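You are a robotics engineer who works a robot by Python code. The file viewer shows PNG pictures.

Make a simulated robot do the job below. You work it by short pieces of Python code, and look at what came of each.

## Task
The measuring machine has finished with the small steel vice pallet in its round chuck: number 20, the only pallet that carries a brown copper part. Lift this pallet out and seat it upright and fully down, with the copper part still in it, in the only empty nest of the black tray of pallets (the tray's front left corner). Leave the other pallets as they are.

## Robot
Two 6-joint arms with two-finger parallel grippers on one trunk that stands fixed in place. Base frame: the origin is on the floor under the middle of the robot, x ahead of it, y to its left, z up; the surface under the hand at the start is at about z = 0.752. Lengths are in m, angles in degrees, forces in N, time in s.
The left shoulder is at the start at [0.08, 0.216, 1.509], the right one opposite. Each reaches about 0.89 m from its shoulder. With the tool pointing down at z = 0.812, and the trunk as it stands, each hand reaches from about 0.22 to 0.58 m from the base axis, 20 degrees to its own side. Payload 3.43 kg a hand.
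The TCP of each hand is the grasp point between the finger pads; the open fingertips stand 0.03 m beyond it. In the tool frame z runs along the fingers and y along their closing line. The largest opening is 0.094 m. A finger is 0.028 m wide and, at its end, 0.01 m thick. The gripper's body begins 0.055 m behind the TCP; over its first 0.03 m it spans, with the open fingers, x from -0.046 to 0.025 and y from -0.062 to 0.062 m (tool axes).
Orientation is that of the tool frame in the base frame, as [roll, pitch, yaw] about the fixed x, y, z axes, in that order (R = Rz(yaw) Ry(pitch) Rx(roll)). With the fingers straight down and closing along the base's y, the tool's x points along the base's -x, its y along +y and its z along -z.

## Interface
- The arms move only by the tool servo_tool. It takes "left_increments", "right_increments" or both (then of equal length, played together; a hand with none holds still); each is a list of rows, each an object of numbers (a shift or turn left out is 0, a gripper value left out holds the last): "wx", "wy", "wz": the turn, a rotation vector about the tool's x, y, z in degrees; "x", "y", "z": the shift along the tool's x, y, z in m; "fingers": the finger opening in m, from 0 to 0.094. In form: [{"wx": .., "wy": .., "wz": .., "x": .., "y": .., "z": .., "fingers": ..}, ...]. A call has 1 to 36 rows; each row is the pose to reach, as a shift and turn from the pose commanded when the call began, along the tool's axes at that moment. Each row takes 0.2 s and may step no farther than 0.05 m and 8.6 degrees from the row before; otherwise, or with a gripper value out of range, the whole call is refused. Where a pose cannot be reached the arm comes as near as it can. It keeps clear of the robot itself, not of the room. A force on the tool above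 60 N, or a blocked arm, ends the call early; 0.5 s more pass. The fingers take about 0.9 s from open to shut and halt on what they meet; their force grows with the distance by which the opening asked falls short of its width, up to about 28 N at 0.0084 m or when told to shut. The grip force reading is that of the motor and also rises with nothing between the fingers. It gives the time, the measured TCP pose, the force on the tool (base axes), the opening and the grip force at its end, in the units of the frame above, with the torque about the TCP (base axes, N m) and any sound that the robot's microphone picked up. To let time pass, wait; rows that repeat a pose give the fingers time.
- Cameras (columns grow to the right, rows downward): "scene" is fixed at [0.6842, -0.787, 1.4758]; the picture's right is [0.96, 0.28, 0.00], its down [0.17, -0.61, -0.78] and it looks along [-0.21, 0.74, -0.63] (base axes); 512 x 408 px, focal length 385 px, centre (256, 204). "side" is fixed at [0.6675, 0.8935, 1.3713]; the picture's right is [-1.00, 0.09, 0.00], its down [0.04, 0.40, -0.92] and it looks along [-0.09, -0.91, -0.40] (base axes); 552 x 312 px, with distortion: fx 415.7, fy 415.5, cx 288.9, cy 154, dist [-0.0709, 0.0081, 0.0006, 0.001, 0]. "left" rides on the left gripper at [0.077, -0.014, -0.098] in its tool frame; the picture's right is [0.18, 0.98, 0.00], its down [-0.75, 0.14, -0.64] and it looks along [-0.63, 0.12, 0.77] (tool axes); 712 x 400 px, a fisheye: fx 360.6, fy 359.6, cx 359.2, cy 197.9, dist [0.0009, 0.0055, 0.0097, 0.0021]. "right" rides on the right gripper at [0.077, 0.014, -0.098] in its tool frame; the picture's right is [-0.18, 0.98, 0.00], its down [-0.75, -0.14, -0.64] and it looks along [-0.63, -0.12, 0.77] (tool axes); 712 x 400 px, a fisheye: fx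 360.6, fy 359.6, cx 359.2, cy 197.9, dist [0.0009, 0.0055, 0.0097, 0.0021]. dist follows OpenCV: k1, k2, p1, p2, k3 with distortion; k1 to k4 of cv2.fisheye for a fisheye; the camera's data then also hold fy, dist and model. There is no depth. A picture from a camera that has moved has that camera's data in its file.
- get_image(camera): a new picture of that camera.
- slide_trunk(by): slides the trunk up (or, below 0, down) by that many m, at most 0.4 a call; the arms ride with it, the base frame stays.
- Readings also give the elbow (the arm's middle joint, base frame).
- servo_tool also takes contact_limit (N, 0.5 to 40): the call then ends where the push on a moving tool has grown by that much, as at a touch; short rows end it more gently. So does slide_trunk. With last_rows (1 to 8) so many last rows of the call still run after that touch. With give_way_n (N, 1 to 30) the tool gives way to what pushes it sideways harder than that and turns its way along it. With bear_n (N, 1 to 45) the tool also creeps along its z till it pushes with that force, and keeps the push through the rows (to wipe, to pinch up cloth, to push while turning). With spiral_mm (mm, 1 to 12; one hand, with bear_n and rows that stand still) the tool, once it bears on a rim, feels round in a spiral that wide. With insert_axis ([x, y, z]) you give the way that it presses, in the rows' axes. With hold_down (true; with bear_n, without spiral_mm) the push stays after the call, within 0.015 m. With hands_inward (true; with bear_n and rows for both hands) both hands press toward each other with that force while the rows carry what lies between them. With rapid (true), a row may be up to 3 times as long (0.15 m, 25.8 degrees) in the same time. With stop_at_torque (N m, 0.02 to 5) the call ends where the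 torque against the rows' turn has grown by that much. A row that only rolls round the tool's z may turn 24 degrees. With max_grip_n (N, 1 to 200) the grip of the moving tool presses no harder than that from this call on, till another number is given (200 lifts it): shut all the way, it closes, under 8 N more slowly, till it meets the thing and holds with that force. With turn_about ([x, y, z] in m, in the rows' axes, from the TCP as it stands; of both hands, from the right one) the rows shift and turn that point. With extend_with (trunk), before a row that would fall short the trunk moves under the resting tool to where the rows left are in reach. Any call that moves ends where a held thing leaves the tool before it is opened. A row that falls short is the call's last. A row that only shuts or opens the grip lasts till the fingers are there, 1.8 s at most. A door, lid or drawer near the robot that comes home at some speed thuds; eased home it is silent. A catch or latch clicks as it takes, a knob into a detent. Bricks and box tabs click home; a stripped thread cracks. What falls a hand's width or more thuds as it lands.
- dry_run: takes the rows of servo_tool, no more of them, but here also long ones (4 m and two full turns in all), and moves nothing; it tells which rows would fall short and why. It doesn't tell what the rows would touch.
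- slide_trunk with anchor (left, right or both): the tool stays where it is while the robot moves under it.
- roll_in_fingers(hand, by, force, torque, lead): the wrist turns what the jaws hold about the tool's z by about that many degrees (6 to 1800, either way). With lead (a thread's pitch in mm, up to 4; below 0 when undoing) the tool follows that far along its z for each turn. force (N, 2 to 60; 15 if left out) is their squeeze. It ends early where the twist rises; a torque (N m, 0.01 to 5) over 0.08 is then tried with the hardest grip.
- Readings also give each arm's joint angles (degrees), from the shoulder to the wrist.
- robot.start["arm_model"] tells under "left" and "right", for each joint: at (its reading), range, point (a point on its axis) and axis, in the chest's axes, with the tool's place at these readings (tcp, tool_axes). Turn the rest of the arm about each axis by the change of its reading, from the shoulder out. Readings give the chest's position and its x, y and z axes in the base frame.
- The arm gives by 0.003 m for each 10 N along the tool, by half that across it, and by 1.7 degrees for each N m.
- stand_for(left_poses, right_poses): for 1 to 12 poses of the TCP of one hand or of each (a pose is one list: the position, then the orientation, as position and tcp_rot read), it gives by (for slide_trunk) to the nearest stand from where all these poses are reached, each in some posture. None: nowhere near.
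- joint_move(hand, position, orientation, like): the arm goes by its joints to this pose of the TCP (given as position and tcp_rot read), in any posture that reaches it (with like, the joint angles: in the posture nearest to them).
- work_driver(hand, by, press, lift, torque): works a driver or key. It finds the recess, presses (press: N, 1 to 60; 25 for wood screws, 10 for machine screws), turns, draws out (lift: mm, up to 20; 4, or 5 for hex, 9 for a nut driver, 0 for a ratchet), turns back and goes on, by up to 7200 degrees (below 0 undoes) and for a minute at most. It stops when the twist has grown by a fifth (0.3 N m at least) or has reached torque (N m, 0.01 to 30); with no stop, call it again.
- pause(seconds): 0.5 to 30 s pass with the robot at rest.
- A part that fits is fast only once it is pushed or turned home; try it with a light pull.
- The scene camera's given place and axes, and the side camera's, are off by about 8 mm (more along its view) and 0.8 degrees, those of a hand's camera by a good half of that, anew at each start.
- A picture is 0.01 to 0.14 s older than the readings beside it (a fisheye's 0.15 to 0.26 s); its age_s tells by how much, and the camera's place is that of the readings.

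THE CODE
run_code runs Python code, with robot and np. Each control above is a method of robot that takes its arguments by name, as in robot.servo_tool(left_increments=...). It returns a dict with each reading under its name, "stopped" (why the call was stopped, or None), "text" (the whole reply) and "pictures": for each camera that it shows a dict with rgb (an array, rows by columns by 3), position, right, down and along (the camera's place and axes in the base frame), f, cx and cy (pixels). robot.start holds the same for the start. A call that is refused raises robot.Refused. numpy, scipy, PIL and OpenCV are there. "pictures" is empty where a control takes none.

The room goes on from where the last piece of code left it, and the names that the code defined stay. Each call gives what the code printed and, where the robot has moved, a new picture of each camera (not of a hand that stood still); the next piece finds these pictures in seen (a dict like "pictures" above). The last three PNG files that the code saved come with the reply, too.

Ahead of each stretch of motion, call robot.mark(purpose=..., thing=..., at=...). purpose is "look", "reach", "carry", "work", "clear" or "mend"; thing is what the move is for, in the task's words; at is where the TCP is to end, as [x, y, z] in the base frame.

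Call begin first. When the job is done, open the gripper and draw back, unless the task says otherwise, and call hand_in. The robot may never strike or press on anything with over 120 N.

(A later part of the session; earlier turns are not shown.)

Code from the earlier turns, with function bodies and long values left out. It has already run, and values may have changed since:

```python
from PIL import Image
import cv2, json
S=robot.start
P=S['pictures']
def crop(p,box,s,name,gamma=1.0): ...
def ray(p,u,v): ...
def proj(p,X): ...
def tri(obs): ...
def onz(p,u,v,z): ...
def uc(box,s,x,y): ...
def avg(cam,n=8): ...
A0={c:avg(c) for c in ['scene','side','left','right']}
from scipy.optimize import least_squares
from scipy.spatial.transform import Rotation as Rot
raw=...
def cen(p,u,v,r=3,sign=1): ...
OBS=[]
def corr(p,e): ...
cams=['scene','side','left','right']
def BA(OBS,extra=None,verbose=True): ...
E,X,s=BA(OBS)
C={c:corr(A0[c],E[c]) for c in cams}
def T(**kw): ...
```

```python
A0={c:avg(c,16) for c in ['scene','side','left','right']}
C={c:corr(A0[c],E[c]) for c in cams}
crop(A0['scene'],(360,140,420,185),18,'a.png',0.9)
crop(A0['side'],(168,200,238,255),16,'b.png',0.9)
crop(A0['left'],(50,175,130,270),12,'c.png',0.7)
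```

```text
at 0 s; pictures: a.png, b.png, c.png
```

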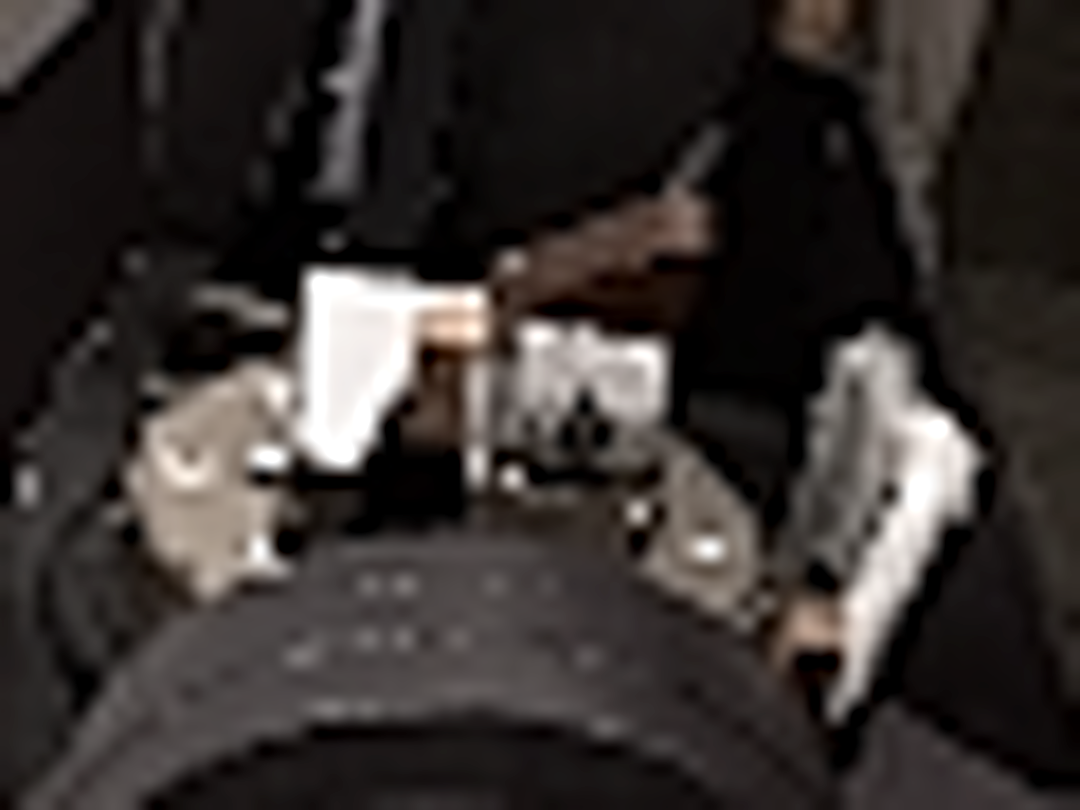

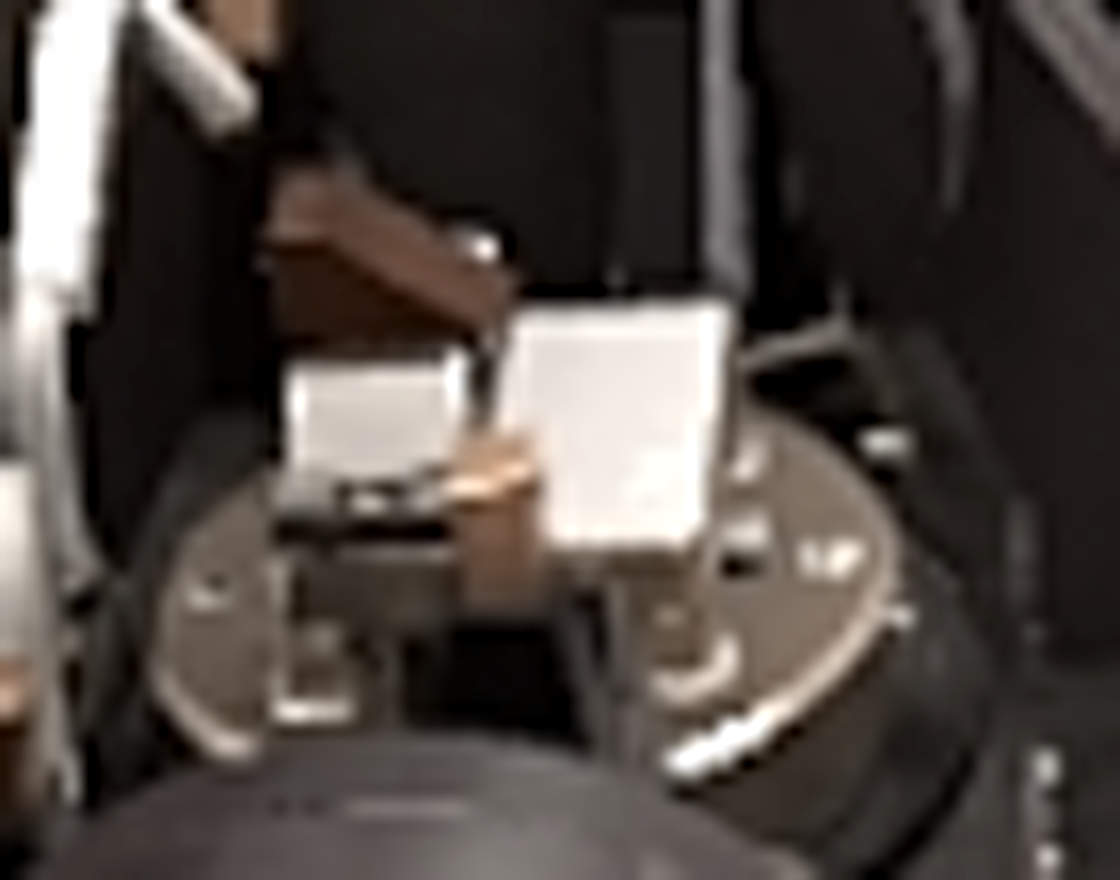

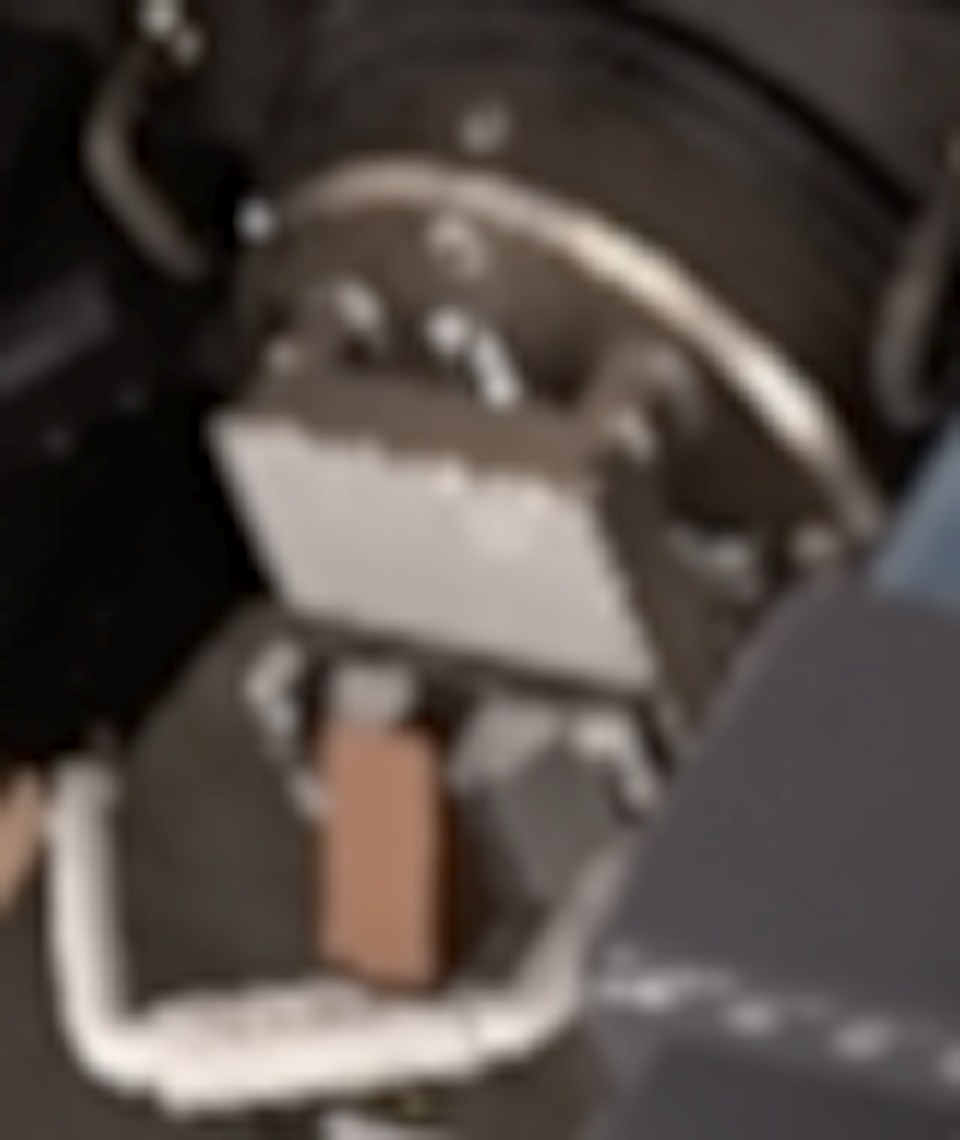

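```python
sc=lambda x,y:(C['scene'],*uc((360,140),18,x,y))
sd=lambda x,y:(C['side'],*uc((168,200),16,x,y))
lf=lambda x,y:(C['left'],*uc((50,175),12,x,y))
def pal():
    print('F-y',tri([sc(297,465),sd(732,300),lf(208,418)]))
    print('F+y',tri([sc(303,265),sd(700,545),lf(578,492)]))
    print('B-y',tri([sc(487,490),sd(513,308),lf(290,605)]))
    print('B+y',tri([sc(490,285),lf(655,685)]))
pal()
def Rof(rpy): return Rot.from_euler('xyz',rpy,degrees=True).as_matrix()
def draw(p,box,s,segs,gamma=0.8,pts=()):
    x0,y0,x1,y1=box
    c=cv2.resize(p['rgb'][y0:y1,x0:x1],None,fx=s,fy=s,interpolation=cv2.INTER_CUBIC)
    c=np.ascontiguousarray((255*(c/255.)**gamma).astype(np.uint8))
    for sg in segs:
        a,b=np.array(sg[0]),np.array(sg[1]); col=sg[2] if len(sg)>2 else (255,0,0)
        q=proj(p,np.linspace(a,b,6)); q=((q-[x0,y0]+.5)*s-.5)
        cv2.polylines(c,[(q*16).astype(np.int32)],False,col,1,cv2.LINE_AA,4)
    return c
def boxsegs(lo,hi,R=np.eye(3),t=np.zeros(3),col=(255,0,0)):
    import itertools
    V={k:R@np.array([(lo,hi)[k[i]][i] for i in range(3)])+t for k in itertools.product((0,1),repeat=3)}
    return [(V[a],V[b],col) for a in V for b in V if a<b and sum(x!=y for x,y in zip(a,b))==1]
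def fing(pos,rpy,op):
    R=Rof(rpy);t=np.array(pos)
    return boxsegs((-.014,op/2,0.0),(.014,op/2+.01,.03),R,t)+boxsegs((-.014,-op/2-.01,0.0),(.014,-op/2,.03),R,t)
FS=fing(S['left_position'],S['left_tcp_rot'],.094)+fing(S['right_position'],S['right_tcp_rot'],.094)
a=np.hstack([draw(C['scene'],(180,180,270,290),8,FS),draw(C['scene'],(295,20,335,75),16,FS)])
b=np.hstack([draw(C['side'],(340,190,430,300),8,FS),draw(C['side'],(280,45,320,100),16,FS)])
Image.fromarray(a).save('a.png');Image.fromarray(b).save('b.png')
Image.fromarray(draw(C['right'],(150,60,620,280),3,FS[24:])).save('c.png')
```

```text
F-y (array([0.7544, 0.1448, 0.9009]), [0.0004, 0.0007, 0.0004])
F+y (array([0.7534, 0.2007, 0.9018]), [0.0005, 0.0008, 0.0008])
B-y (array([0.7824, 0.1454, 0.9015]), [0.0004, 0.0007, 0.0007])
B+y (array([0.7811, 0.2016, 0.9027]), [0.0003, 0.0003])
at 0 s; pictures: a.png, b.png, c.png
```

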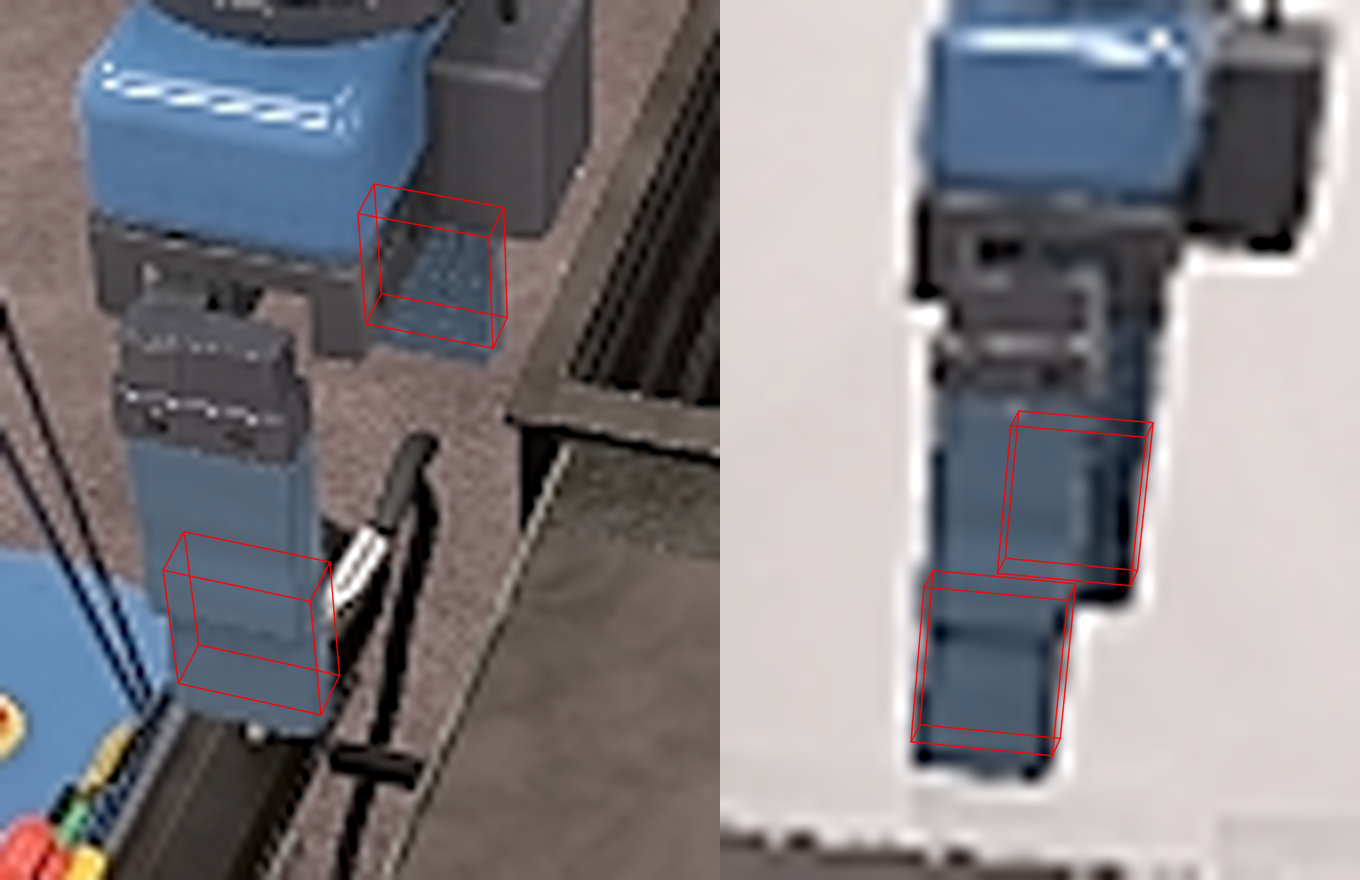

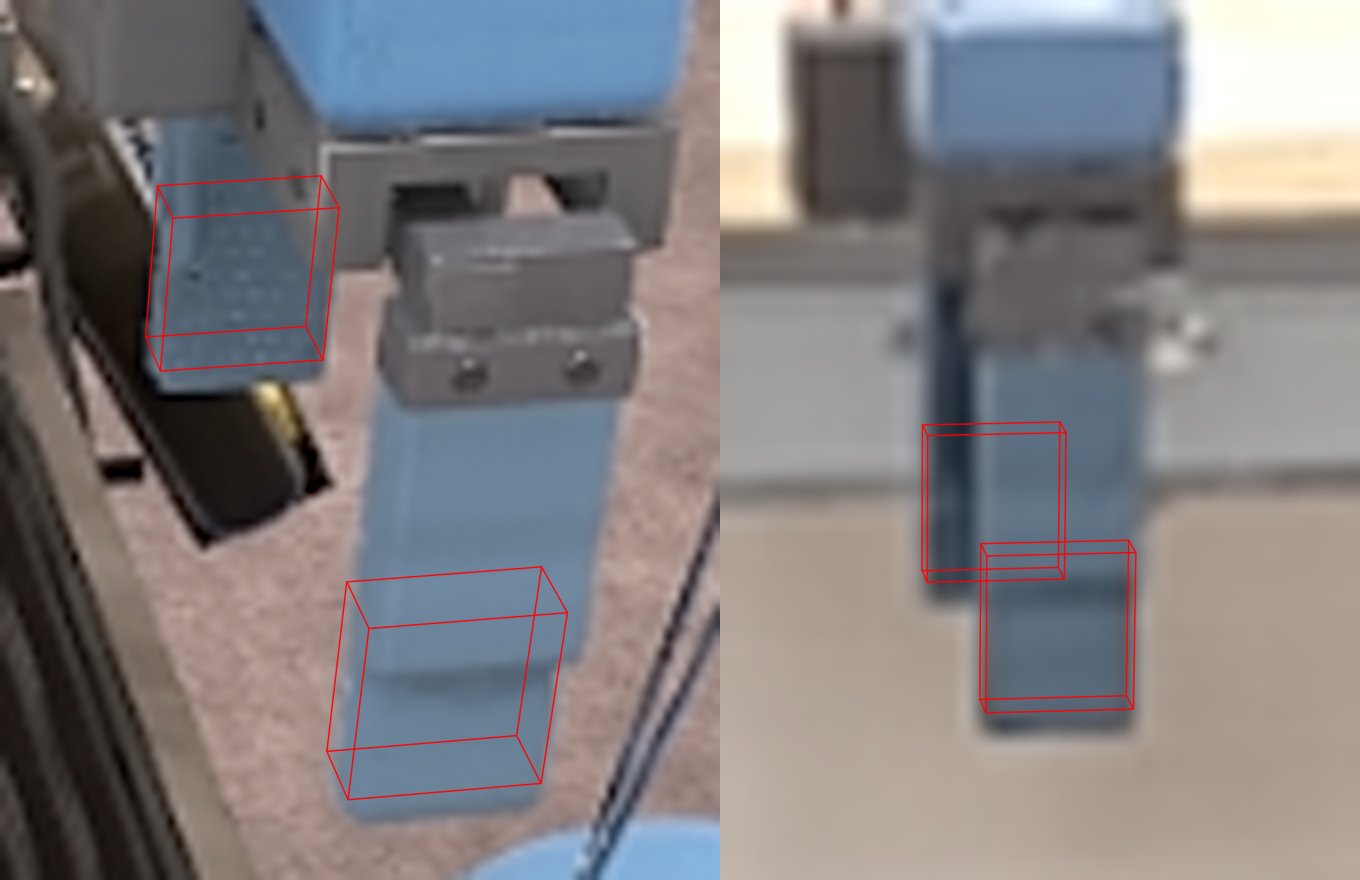

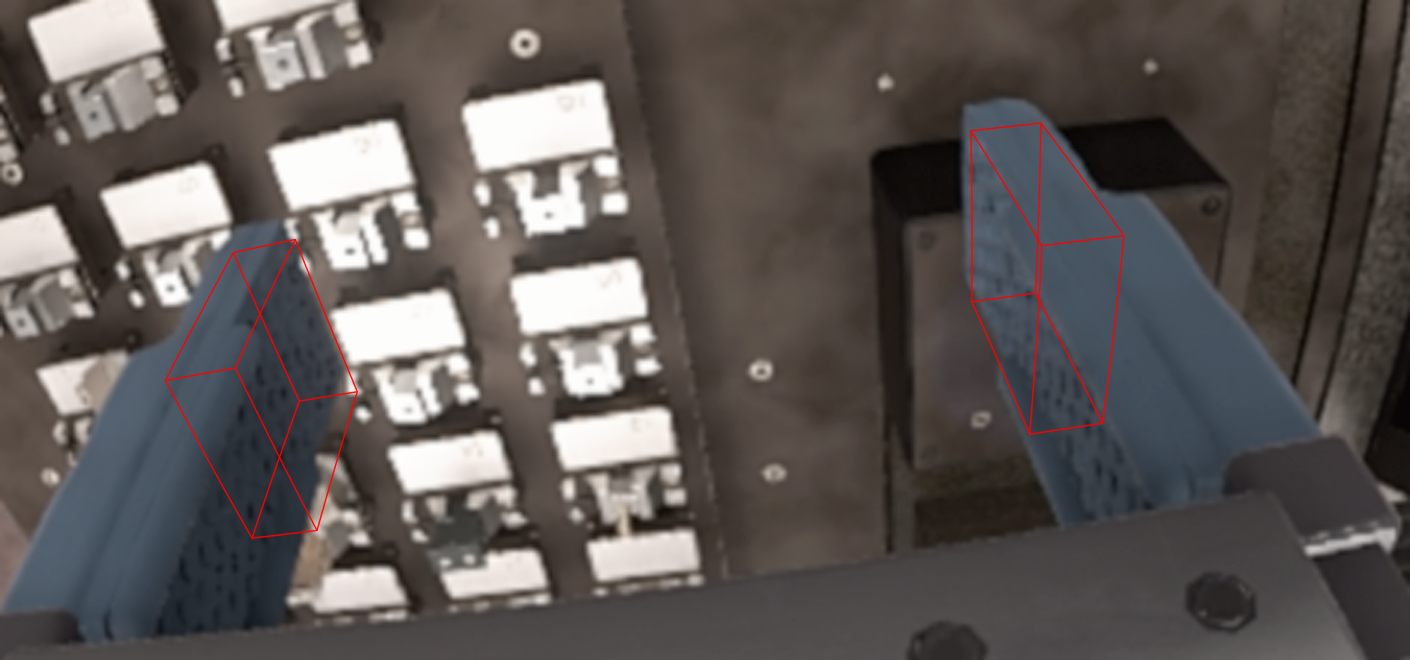

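```python
# fingertip edge midpoints as control points (tool y of the seen edge)
KN=[]
def kn(c,box,s,x,y,hand,ty): KN.append((c,A0[c],*uc(box,s,x,y),np.array(S[hand+'_position']),Rof(S[hand+'_tcp_rot']),ty))
kn('scene',(180,180),8,248,723,'right',-.056); kn('scene',(180,180),8,428,352,'right',.047)
kn('scene',(295,20),16,981-720,773,'left',-.056)
kn('side',(340,190),8,441,815,'left',.056); kn('side',(340,190),8,240,386,'left',-.047)
kn('side',(280,45),16,1058-720,735,'right',.056)
def extra(E,X):
    r=[]
    for c,p,u,v,t,R,ty in KN:
        r+=list((proj(corr(p,E[c]),t+R@np.array([0,ty,0.0305]))[0]-[u,v])/np.array([0.5,0.8]))
    r.append((X['t0'][2]-0.752)/0.003)
    return r
E,X,s=BA(OBS,extra)
C={c:corr(A0[c],E[c]) for c in cams}
pal()
s6=lambda x,y:(C['scene'],*uc((190,320),6,x,y)); r6=lambda x,y:(C['right'],*uc((200,10),6,x,y))
for n,a,b in [('F+y',(428,183),(902,458)),('F-y',(385,347),(624,510)),('B-y',(473,368),(660,643)),('B+y',(511,203),(930,595)),('2F+y',(97,353),(372,146))]:
    print(n,tri([s6(*a),r6(*b)]))
zt=X['hole'][2]
print('hole dia',onz(*r6(642,195),zt),onz(*r6(770,190),zt),onz(*r6(705,131),zt),onz(*r6(707,254),zt))
crop(A0['side'],(290,125,390,265),8,'a.png',0.8)
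crop(A0['scene'],(110,225,260,408),6,'b.png',0.8)
Image.fromarray(draw(C['right'],(150,60,620,280),3,FS[24:])).save('c.png')
```

```text
rms px 0.08639587567860954
scene [-1.3 -6.5  4.5] [0.11 0.12 0.06]
side [-0.5 -1.5  3. ] [-0.1   0.23  0.18]
left [-0.2  1.3  0.7] [-0.11  0.02 -0.2 ]
right [-0.1  1.4 -2.9] [0.14 0.73 0.04]
b1 [0.5859 0.0433 0.7502]
b2 [0.5893 0.3188 0.7503]
hole [ 0.5299 -0.4267  0.7826]
r1 [ 0.5697 -0.427   0.7826]
r2 [ 0.7292 -0.4266  0.7826]
s1 [0.6121 0.0568 0.7503]
s2 [0.5738 0.1066 0.7503]
s3 [0.6133 0.1794 0.7502]
s4 [0.5744 0.2535 0.7503]
s5 [0.613  0.3024 0.7502]
t0 [ 0.5378 -0.3549  0.7502]
t1 [ 0.5841 -0.1597  0.7501]
t2 [ 0.6288 -0.1596  0.7501]
t3 [ 0.5789 -0.2848  0.7501]
t4 [ 0.6239 -0.2846  0.7502]
t5 [ 0.7692 -0.3551  0.7502]
t6 [ 0.8415 -0.355   0.7501]
F-y (array([0.753 , 0.1453, 0.9054]), [0.0004, 0.0006, 0.0004])
F+y (array([0.752 , 0.201 , 0.9062]), [0.0006, 0.0008, 0.0009])
B-y (array([0.7809, 0.1459, 0.9059]), [0.0003, 0.0006, 0.0006])
B+y (array([0.7795, 0.2018, 0.9071]), [0.0004, 0.0004])
F+y (array([ 0.5826, -0.3996,  0.8017]), [0.0001, 0.0001])
F-y (array([ 0.5838, -0.4533,  0.7995]), [0.0001, 0.0001])
B-y (array([ 0.6113, -0.4532,  0.8021]), [0.0003, 0.0003])
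B+y (array([ 0.6101, -0.3999,  0.804 ]), [0.0006, 0.0006])
2F+y (array([ 0.5024, -0.4795,  0.8019]), [0.0003, 0.0003])
hole dia [ 0.5277 -0.4381  0.7826] [ 0.5318 -0.4148  0.7826] [ 0.5181 -0.424   0.7826] [ 0.5418 -0.429   0.7826]
at 0 s; pictures: a.png, b.png, c.png
```

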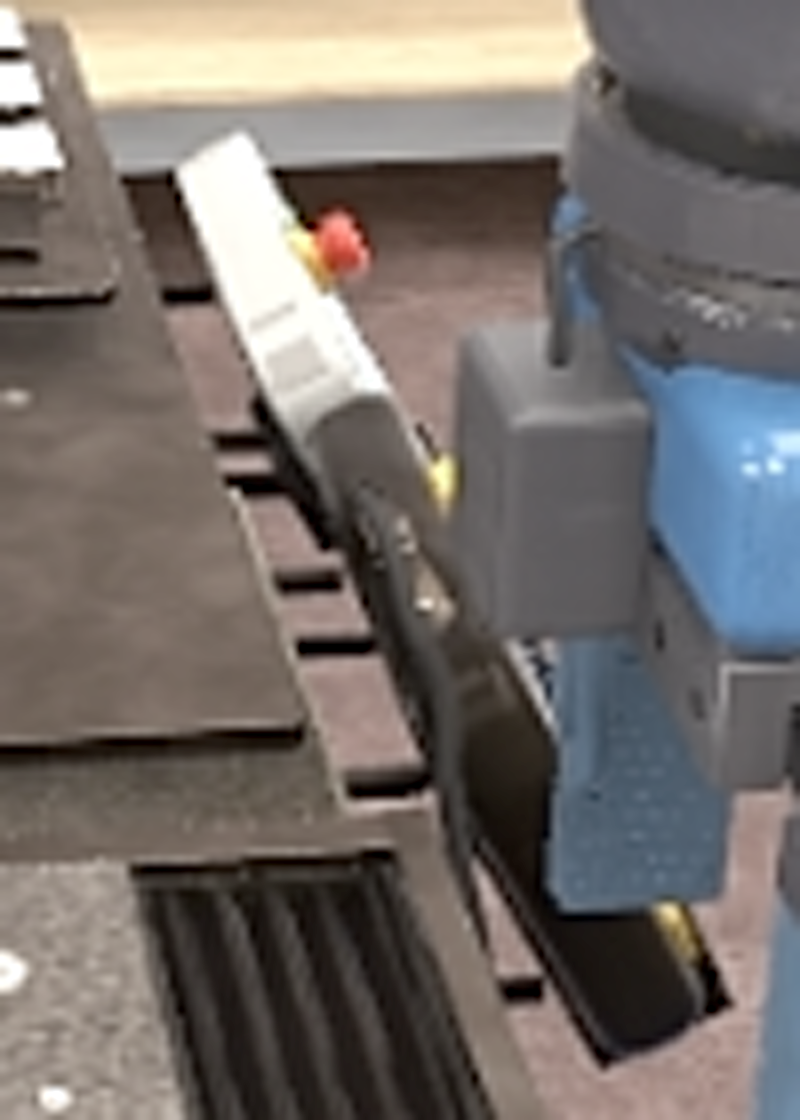

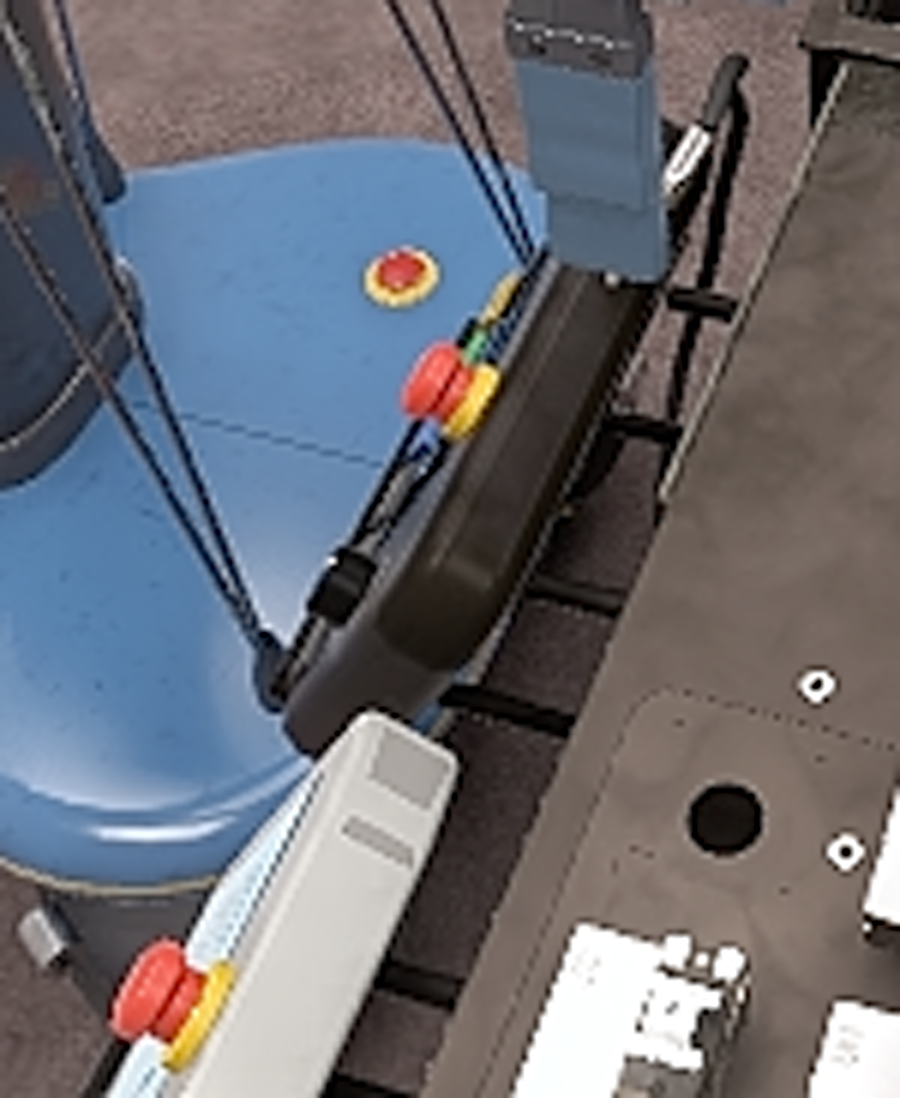

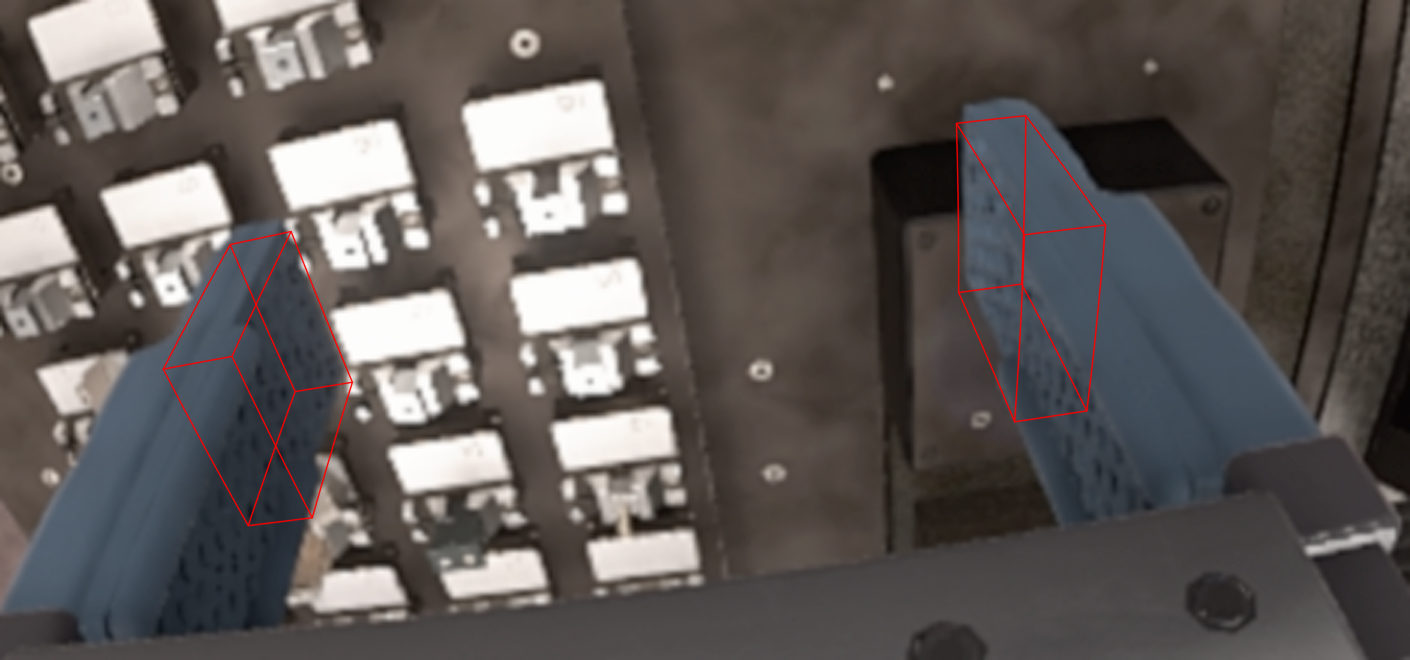

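```python
s8=lambda x,y:(C['side'],*uc((290,125),8,x,y)); c6=lambda x,y:(C['scene'],*uc((110,225),6,x,y))
print(tri([s8(295,365),c6(408,770)]),tri([s8(274,316),c6(379,840)]),tri([s8(350,395),c6(365,715)]))
def Rt(tilt,yaw=0,roll=0):
    R0=np.diag([-1.,1,-1])
    return Rot.from_euler('z',yaw,degrees=True).as_matrix()@Rot.from_euler('x',roll,degrees=True).as_matrix()@Rot.from_euler('y',-tilt,degrees=True).as_matrix()@R0
def rpy(R): return list(Rot.from_matrix(R).as_euler('xyz',degrees=True))
print(Rt(45).round(2))
for tilt in (35,40,43,45,48,50,55):
    t=np.radians(tilt); ox=0.03*np.sin(t)-0.014*np.cos(t); oz=0.03*np.cos(t)+0.014*np.sin(t)
    g=[0.780-ox,0.1735,0.906-0.015+oz]; n=[0.53-ox,-0.4267,0.802-0.015+oz]
    o=rpy(Rt(tilt))
    r=robot.stand_for(right_poses=[g+o,[g[0],g[1],g[2]+0.06]+o,n+o,[n[0],n[1],n[2]+0.1]+o])
    print(tilt,np.round(g,4),r['text'] if isinstance(r,dict) else r)
```

```text
(array([ 0.4068, -0.4134,  0.7305]), [0.0001, 0.0001]) (array([ 0.4115, -0.444 ,  0.7403]), [0.0003, 0.0003]) (array([ 0.3832, -0.3956,  0.7243]), [0.0024, 0.0024])
[[-0.71  0.    0.71]
 [ 0.    1.    0.  ]
 [-0.71  0.   -0.71]]
35 [0.7743 0.1735 0.9236] by: None
40 [0.7714 0.1735 0.923 ] by: None
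43 [0.7698 0.1735 0.9225] by: None
45 [0.7687 0.1735 0.9221] by: None
48 [0.7671 0.1735 0.9215] by: None
50 [0.766  0.1735 0.921 ] by: None
55 [0.7635 0.1735 0.9197] by: None
at 0 s; pictures: scene, side
```

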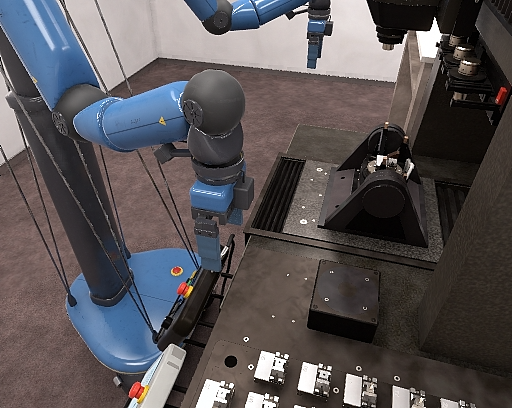

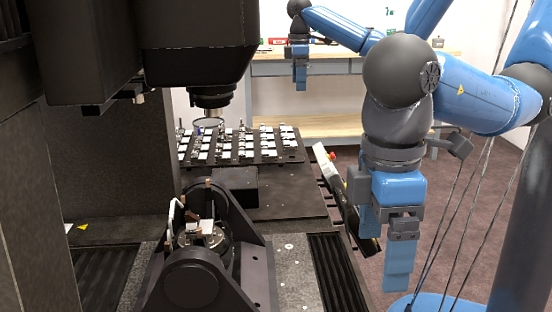

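```python
import time
def sf(hand,poses):
    r=robot.stand_for(**{hand+'_poses':[list(map(float,p)) for p in poses]})
    return r['text']
t0=time.time()
print(sf('right',[list(S['right_position'])+list(S['right_tcp_rot'])]))
for tilt in (20,30,45,55,65,75):
    t=np.radians(tilt); ox=0.03*np.sin(t)-0.014*np.cos(t); oz=0.03*np.cos(t)+0.014*np.sin(t)
    g=[0.780-ox,0.1735,0.906-0.015+oz]; n=[0.53-ox,-0.4267,0.802-0.015+oz]
    o=rpy(Rt(tilt))
    print(tilt,'R grasp',sf('right',[g+o]),'R nest',sf('right',[n+o]),'L grasp',sf('left',[g+o]),'L nest',sf('left',[n+o]),round(time.time()-t0))
```

```text
by: 0.0
20 R grasp by: None R nest by: -0.2 L grasp by: -0.4 L nest by: None 1
30 R grasp by: None R nest by: -0.2 L grasp by: -0.4 L nest by: None 1
45 R grasp by: None R nest by: -0.2 L grasp by: -0.4 L nest by: None 2
55 R grasp by: -0.5 R nest by: -0.2 L grasp by: -0.3 L nest by: None 2
65 R grasp by: -0.5 R nest by: -0.2 L grasp by: -0.3 L nest by: None 3
75 R grasp by: -0.5 R nest by: -0.2 L grasp by: -0.3 L nest by: None 3
at 0 s; pictures: scene, side
```

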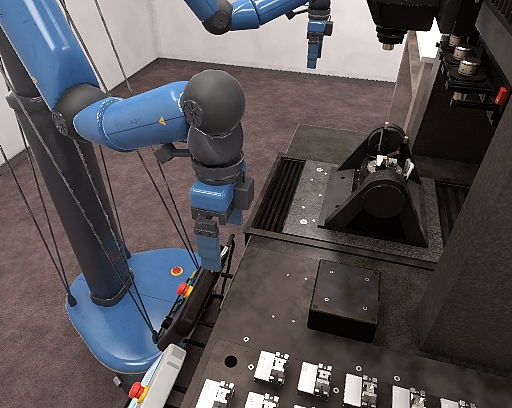

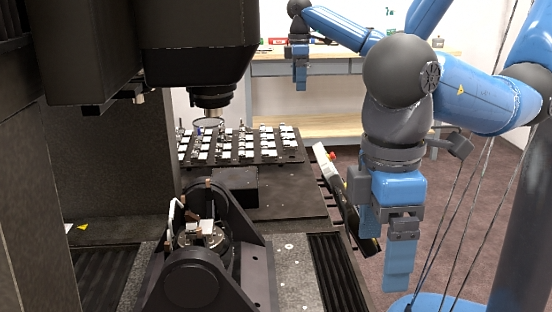

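```python
AM=S['arm_model']
def fk(hand,q,chest=np.array([0.0003,0.0001,1.5085])):
    m=AM[hand];R=np.eye(3);t=np.zeros(3);pts=[]
    for i in range(7):
        p=np.array(m['point'][i]);a=np.array(m['axis'][i]);pts.append(R@p+t+chest)
        Ri=Rot.from_rotvec(a*np.radians(q[i]-m['at'][i])).as_matrix()
        t=t+R@(p-Ri@p);R=R@Ri
    return R@np.array(m['tcp'])+t+chest,R@np.array(m['tool_axes']).T,pts
def ik(hand,p,R,q0,cz):
    idx=[0,1,3,4,5,6];rg=np.array(AM[hand]['range'])[idx];rg[2,0]=12
    def full(x): q=np.zeros(7);q[idx]=x;return q
    def f(x):
        a,b,_=fk(hand,full(x),np.array([0.0003,0.0001,cz]))
        return np.r_[(a-p)*1000,Rot.from_matrix(b@R.T).as_rotvec()*300]
    s=least_squares(f,np.clip(np.array(q0)[idx],rg[:,0]+.01,rg[:,1]-.01),bounds=(rg[:,0],rg[:,1]))
    return full(s.x),np.linalg.norm(s.fun)
def rows_of(p0,R0,poses,fingers=None):
    out=[]
    for i,(p,R) in enumerate(poses):
        d=R0.T@(np.array(p)-p0);w=np.degrees(Rot.from_matrix(R0.T@R).as_rotvec())
        r=dict(x=d[0],y=d[1],z=d[2],wx=w[0],wy=w[1],wz=w[2])
        if fingers is not None:
            fv=fingers[i] if hasattr(fingers,'__len__') else fingers
            if fv is not None: r['fingers']=fv
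        out.append({k:float(v) for k,v in r.items()})
    return out
pR=np.array(S['right_position']);RR=Rof(S['right_tcp_rot']);pL=np.array(S['left_position']);RL=Rof(S['left_tcp_rot'])
for tilt in (45,50,55):
    t=np.radians(tilt); ox=0.03*np.sin(t)-0.014*np.cos(t); oz=0.03*np.cos(t)+0.014*np.sin(t)
    g=np.array([0.781-ox,0.1735,0.906-0.015+oz]); n=np.array([0.53-ox,-0.4267,0.802-0.015+oz])
    for by in (-0.33,-0.40):
        up=np.array([0,0,-by]);R=Rt(tilt)
        W=[np.array([0.64,0.173,1.03]),g,g+[0,0,.06],g+[-0.15,-0.03,0.07],np.array([0.55,-0.2,0.97]),n+[0,0,0.07],n]
        r=robot.dry_run(right_increments=rows_of(pR,RR,[(np.array([0.64,0.173,1.05]),R)]+[(w+up,R) for w in W]))
        print(tilt,by,r['text'])
        q=[-40,60,0,60,-40,-70,30]
        for w in W:
            q,e=ik('right',w,R,q,1.5085+by);print('   ',w.round(3),q.round(0),round(e,1),fk('right',q,np.array([0,0,1.5085+by]))[2][3].round(2))
```

```text
45 -0.33 every row is in reach
    [0.64  0.173 1.03 ] [-43.  52.   0.  80. -29. -96.  30.] 0.0 [ 0.31 -0.    0.99]
    [0.77  0.174 0.922] [-36.  68.   0.  27. -29. -59.  42.] 0.0 [ 0.36 -0.01  1.08]
    [0.77  0.174 0.982] [-36.  69.   0.  35. -26. -67.  38.] 0.0 [ 0.37 -0.01  1.09]
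    [0.62  0.144 0.992] [-42.  44.   0.  90. -29. -96.  29.] 0.0 [ 0.29 -0.03  0.94]
    [ 0.55 -0.2   0.97] [  -3.   19.    0.  135.   -2. -109.    1.] 0.0 [ 0.23 -0.21  0.85]
    [ 0.519 -0.427  0.888] [ 36.  12.   0. 123.  25. -96. -24.] 0.0 [ 0.17 -0.28  0.83]
    [ 0.519 -0.427  0.818] [ 36.   6.   0. 117.  24. -84. -30.] 0.0 [ 0.14 -0.26  0.82]
45 -0.4 right hand would fall short: row 6, 7 (row 6: joint 5 at its end (1 is at the shoulder); short by 0.155 m and 0.0 degrees; another posture of the arm reaches the last pose; with extend_with the robot looks for a place from which the rows are in reach)
    [0.64  0.173 1.03 ] [ -43.   60.    0.   79.  -30. -101.   27.] 0.0 [0.32 0.01 0.96]
    [0.77  0.174 0.922] [-36.  70.   0.  35. -26. -68.  37.] 0.0 [ 0.37 -0.01  1.02]
    [0.77  0.174 0.982] [-36.  75.   0.  36. -25. -73.  35.] 0.0 [ 0.37 -0.01  1.05]
    [0.62  0.144 0.992] [ -42.   51.    0.   90.  -29. -103.   26.] 0.0 [ 0.31 -0.01  0.91]
    [ 0.55 -0.2   0.97] [  -3.   27.    0.  136.   -2. -115.    1.] 21.1 [ 0.28 -0.21  0.8 ]
    [ 0.519 -0.427  0.888] [  36.   21.    0.  127.   26. -107.  -19.] 0.0 [ 0.21 -0.31  0.78]
    [ 0.519 -0.427  0.818] [ 36.  12.   0. 123.  25. -96. -24.] 0.0 [ 0.17 -0.28  0.76]
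50 -0.33 every row is in reach
    [0.64  0.173 1.03 ] [-44.  50.   0.  83. -32. -92.  31.] 0.0 [ 0.3  -0.01  0.97]
    [0.767 0.174 0.921] [-36.  62.   0.  36. -32. -59.  43.] 0.0 [ 0.35 -0.02  1.04]
    [0.767 0.174 0.981] [-36.  64.   0.  43. -30. -66.  38.] 0.0 [ 0.36 -0.01  1.06]
    [0.617 0.144 0.991] [-43.  41.   0.  92. -32. -92.  30.] 0.0 [ 0.27 -0.03  0.93]
    [ 0.55 -0.2   0.97] [  -3.   15.    0.  137.   -2. -102.    1.] 0.0 [ 0.21 -0.21  0.84]
    [ 0.516 -0.427  0.887] [ 37.   9.   0. 124.  28. -90. -26.] 0.0 [ 0.15 -0.27  0.83]
    [ 0.516 -0.427  0.817] [ 37.   3.   0. 117.  28. -79. -32.] 0.0 [ 0.13 -0.25  0.82]
50 -0.4 every row is in reach
    [0.64  0.173 1.03 ] [-44.  57.   0.  82. -32. -97.  27.] 0.0 [0.31 0.01 0.94]
    [0.767 0.174 0.921] [-36.  65.   0.  43. -29. -67.  38.] 0.0 [ 0.36 -0.01  0.99]
    [0.767 0.174 0.981] [-36.  70.   0.  45. -28. -73.  34.] 0.0 [ 0.36 -0.01  1.02]
    [0.617 0.144 0.991] [-43.  49.   0.  93. -32. -99.  26.] 0.0 [ 0.3  -0.01  0.9 ]
    [ 0.55 -0.2   0.97] [  -3.   27.    0.  138.   -2. -115.    1.] 2.0 [ 0.28 -0.21  0.8 ]
    [ 0.516 -0.427  0.887] [  37.   17.    0.  129.   28. -102.  -20.] 0.0 [ 0.19 -0.3   0.77]
    [ 0.516 -0.427  0.817] [ 37.   9.   0. 124.  28. -90. -26.] 0.0 [ 0.15 -0.27  0.76]
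55 -0.33 every row is in reach
    [0.64  0.173 1.03 ] [-45.  48.   0.  85. -35. -87.  31.] 0.0 [ 0.29 -0.01  0.96]
    [0.764 0.174 0.92 ] [-37.  58.   0.  42. -36. -57.  45.] 0.0 [ 0.34 -0.02  1.02]
    [0.764 0.174 0.98 ] [-37.  60.   0.  48. -33. -64.  39.] 0.0 [ 0.35 -0.01  1.03]
    [0.614 0.144 0.99 ] [-44.  39.   0.  94. -35. -88.  31.] 0.0 [ 0.26 -0.04  0.92]
    [ 0.55 -0.2   0.97] [ -3.  12.   0. 138.  -2. -95.   1.] 0.0 [ 0.19 -0.21  0.83]
    [ 0.513 -0.427  0.886] [ 38.   6.   0. 125.  31. -84. -28.] 0.0 [ 0.14 -0.26  0.82]
    [ 0.513 -0.427  0.816] [ 38.   1.   0. 117.  32. -73. -35.] 0.0 [ 0.11 -0.24  0.82]
55 -0.4 every row is in reach
    [0.64  0.173 1.03 ] [-45.  55.   0.  85. -35. -93.  27.] 0.0 [0.31 0.01 0.93]
    [0.764 0.174 0.92 ] [-37.  61.   0.  49. -33. -65.  39.] 0.0 [ 0.35 -0.01  0.97]
    [0.764 0.174 0.98 ] [-37.  65.   0.  51. -32. -70.  35.] 0.0 [ 0.36 -0.01  0.99]
    [0.614 0.144 0.99 ] [-44.  46.   0.  95. -35. -95.  26.] 0.0 [ 0.28 -0.02  0.88]
    [ 0.55 -0.2   0.97] [  -3.   24.    0.  140.   -3. -109.    1.] 0.0 [ 0.26 -0.21  0.79]
    [ 0.513 -0.427  0.886] [ 38.  14.   0. 130.  31. -95. -21.] 0.0 [ 0.18 -0.29  0.77]
    [ 0.513 -0.427  0.816] [ 38.   6.   0. 125.  31. -84. -28.] 0.0 [ 0.14 -0.26  0.75]
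at 0 s; pictures: scene, side
```

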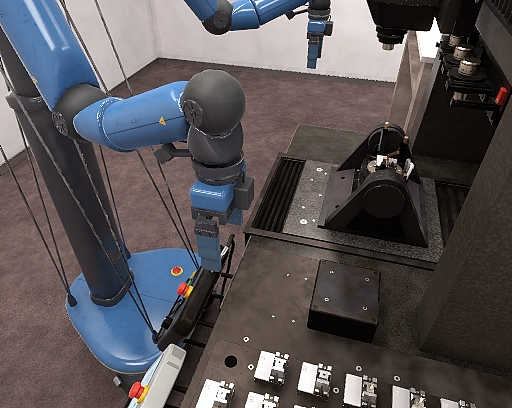

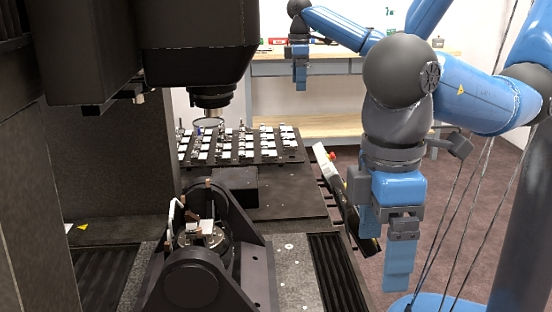

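```python
from scipy.spatial.transform import Slerp
print('granite corner',onz(C['scene'],897/3,373/3,0.72),onz(C['scene'],897/3,373/3,0.75), 'cover corner',onz(C['scene'],838/3,458/3,0.75))
print('head',T(scene=(1128,75),side=(715,245)))
def ease(n):
    t=np.arange(1,n+1)/n; return t*t*(3-2*t)
TILT=50;RG=Rt(TILT,1.0)
N=20;ss=ease(N)
PRE=np.array([0.635,0.1725,1.03])
sl=Slerp([0,1],Rot.from_matrix([RR,RG]))
posesR=[(pR+(PRE-pR)*s,sl(min(1,1-(1-s)**1.8)).as_matrix()) for s in ss]
sh=np.array([0.08,0.2157,0])
posesL=[]
for s in ss:
    Z=Rot.from_euler('z',30*s,degrees=True).as_matrix(); posesL.append((sh+Z@(pL-sh),Z@RL))
rowsR=rows_of(pR,RR,posesR);rowsL=rows_of(pL,RL,posesL)
print(robot.dry_run(right_increments=rowsR,left_increments=rowsL)['text'])
q=S['right_joint angles']
for p,R in posesR:
    q,e=ik('right',p,R,q,1.5085);print(p.round(3),q.round(0),round(e,1))
pl=posesL[-1][0];print(pl)
sg=boxsegs(pl+[-.08,-.08,-.37],pl+[.08,.08,0])
Image.fromarray(draw(C['scene'],(130,0,430,250),4,sg)).save('a.png')
```

```text
granite corner [0.4539 0.6759 0.72  ] [0.4629 0.6183 0.75  ] cover corner [0.4362 0.3858 0.75  ]
head (array([0.6851, 0.2748, 1.2232]), [0.0014, 0.0014])
every row is in reach
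[ 0.514 -0.374  1.077] [  20.   20.    0.   96.    0. -115.  -20.] 0.0
[ 0.517 -0.363  1.076] [  19.   18.    0.   97.    1. -113.  -19.] 0.0
[ 0.521 -0.345  1.075] [  17.   17.    0.   99.    2. -111.  -16.] 0.0
[ 0.526 -0.321  1.072] [  14.   14.    0.  102.    3. -108.  -14.] 0.0
[ 0.532 -0.292  1.07 ] [  11.   12.    0.  104.    3. -103.  -10.] 0.0
[ 0.54  -0.259  1.067] [  6.  10.   0. 106.   2. -98.  -6.] 0.0
[ 0.548 -0.223  1.064] [  1.   8.   0. 107.   1. -92.  -2.] 0.0
[ 0.556 -0.184  1.061] [ -4.   6.   0. 107.  -2. -86.   4.] 0.0
[ 0.565 -0.144  1.057] [-10.   6.   0. 105.  -5. -80.   9.] 0.0
[ 0.574 -0.103  1.054] [-16.   7.   0. 102.  -9. -74.  16.] 0.0
[ 0.583 -0.062  1.05 ] [-22.   8.   0.  98. -14. -70.  22.] 0.0
[ 0.592 -0.021  1.047] [-27.  11.   0.  93. -19. -66.  28.] 0.0
[0.601 0.017 1.043] [-32.  14.   0.  87. -24. -62.  34.] 0.0
[0.609 0.054 1.04 ] [-35.  17.   0.  80. -28. -60.  40.] 0.0
[0.616 0.086 1.037] [-38.  21.   0.  73. -32. -57.  45.] 0.0
[0.622 0.115 1.035] [-40.  25.   0.  66. -36. -55.  50.] 0.0
[0.628 0.139 1.033] [-42.  29.   0.  59. -38. -54.  54.] 0.0
[0.632 0.157 1.031] [-43.  33.   0.  53. -41. -52.  58.] 0.0
[0.634 0.169 1.03 ] [-44.  35.   0.  49. -42. -51.  60.] 0.0
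[0.635 0.172 1.03 ] [-44.  36.   0.  47. -43. -51.  61.] 0.0
[0.32089067 0.66966513 1.0776    ]
at 0 s; pictures: scene, side, a.png
```

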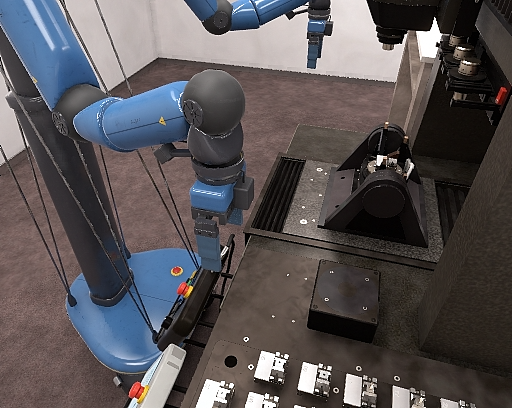

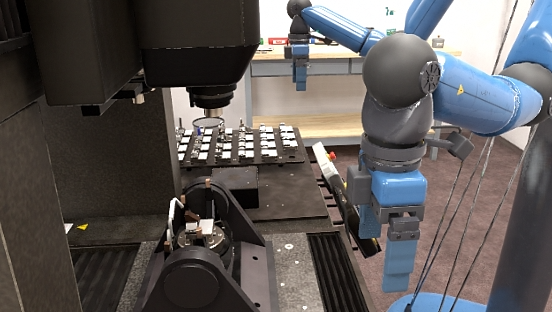

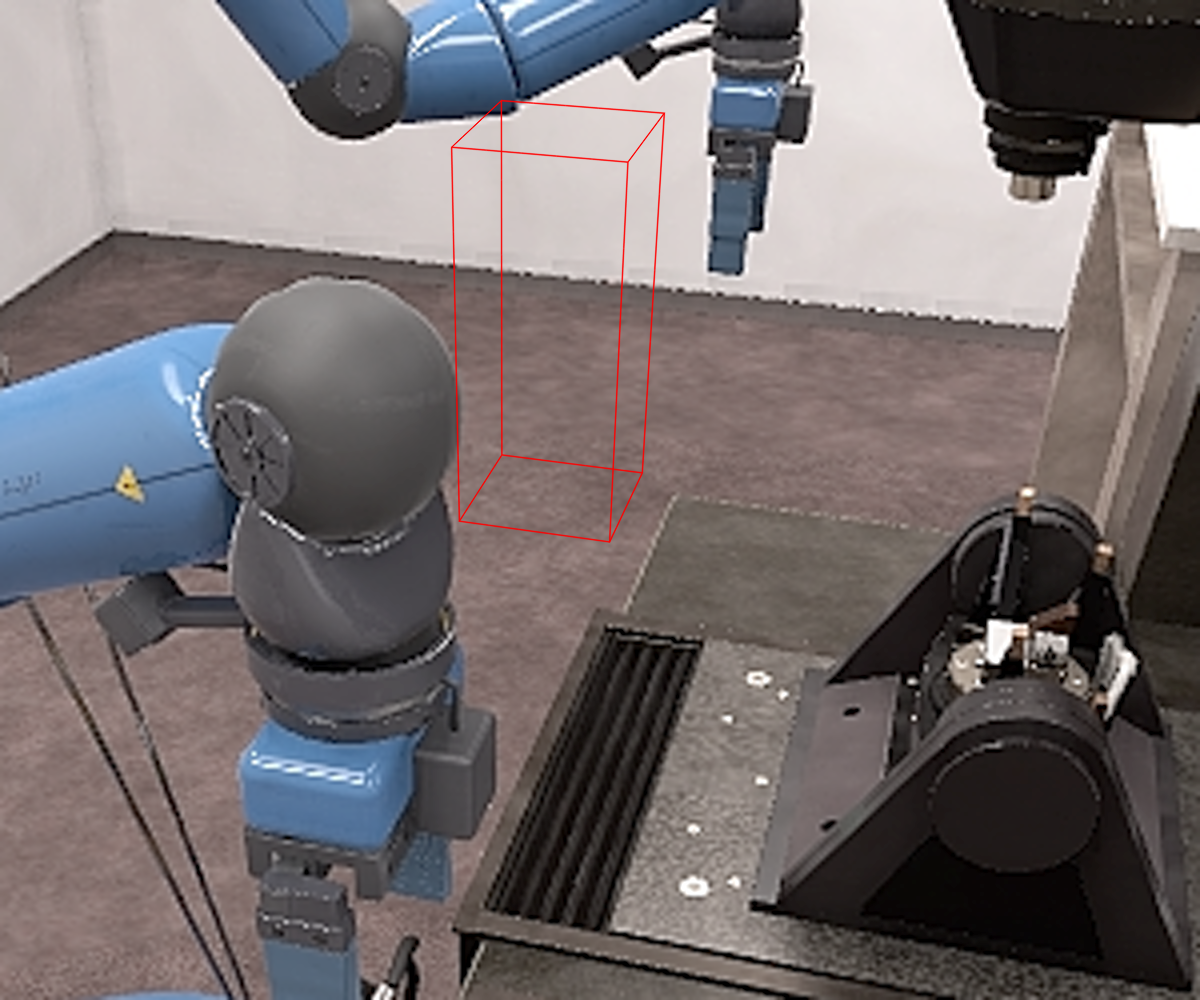

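```python
rowsR=rows_of(pR,RR,posesR,fingers=0.080)
robot.mark(purpose='reach',thing='pallet 20 with the copper part in the chuck',at=[float(v) for v in PRE])
r=robot.servo_tool(right_increments=rowsR,left_increments=rowsL)
print(r['text']);r1=r
A1={c:avg(c,8) for c in ['scene','side','right']}
crop(A1['right'],(0,0,712,400),2,'a.png',0.7)
```

```text
time: 4.4
left_position: [0.3204, 0.6697, 1.0771]
left_tcp_rot: [-179.9, -0.1, -149.9]
left_wrist_force: [-0.3, 0.4, 1.1]
left_torque: [0.02, -0.02, 0.0]
left_opening: 0.0939
left_grip_force: 0.1
left_joint angles: [62.1, 28.1, 0.0, 82.4, 0.1, -110.4, -31.9]
left_elbow: [0.1724, 0.3945, 1.2061]
right_position: [0.6348, 0.1731, 1.0283]
right_tcp_rot: [-179.9, 49.7, -179.2]
right_wrist_force: [-0.4, 0.0, 0.6]
right_torque: [-0.01, 0.0, -0.01]
right_opening: 0.0803
right_grip_force: 0.1
right_joint angles: [-44.1, 36.1, 0.0, 46.9, -42.5, -50.9, 61.3]
right_elbow: [0.2542, -0.0476, 1.2391]
left joints allow a turn about the tool's z of: [140.0, -200.0]
right joints allow a turn about the tool's z of: [110.0, -230.0]
trunk travel left (down, up): [-0.84, 0.0]
chest position: [0.0002, 0.0005, 1.5085]
chest axes: [[1.0, 0.0, -0.0002], [0.0, 1.0, -0.0002], [0.0002, 0.0002, 1.0]]
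at 4 s; pictures: scene, right, left, side, a.png
```

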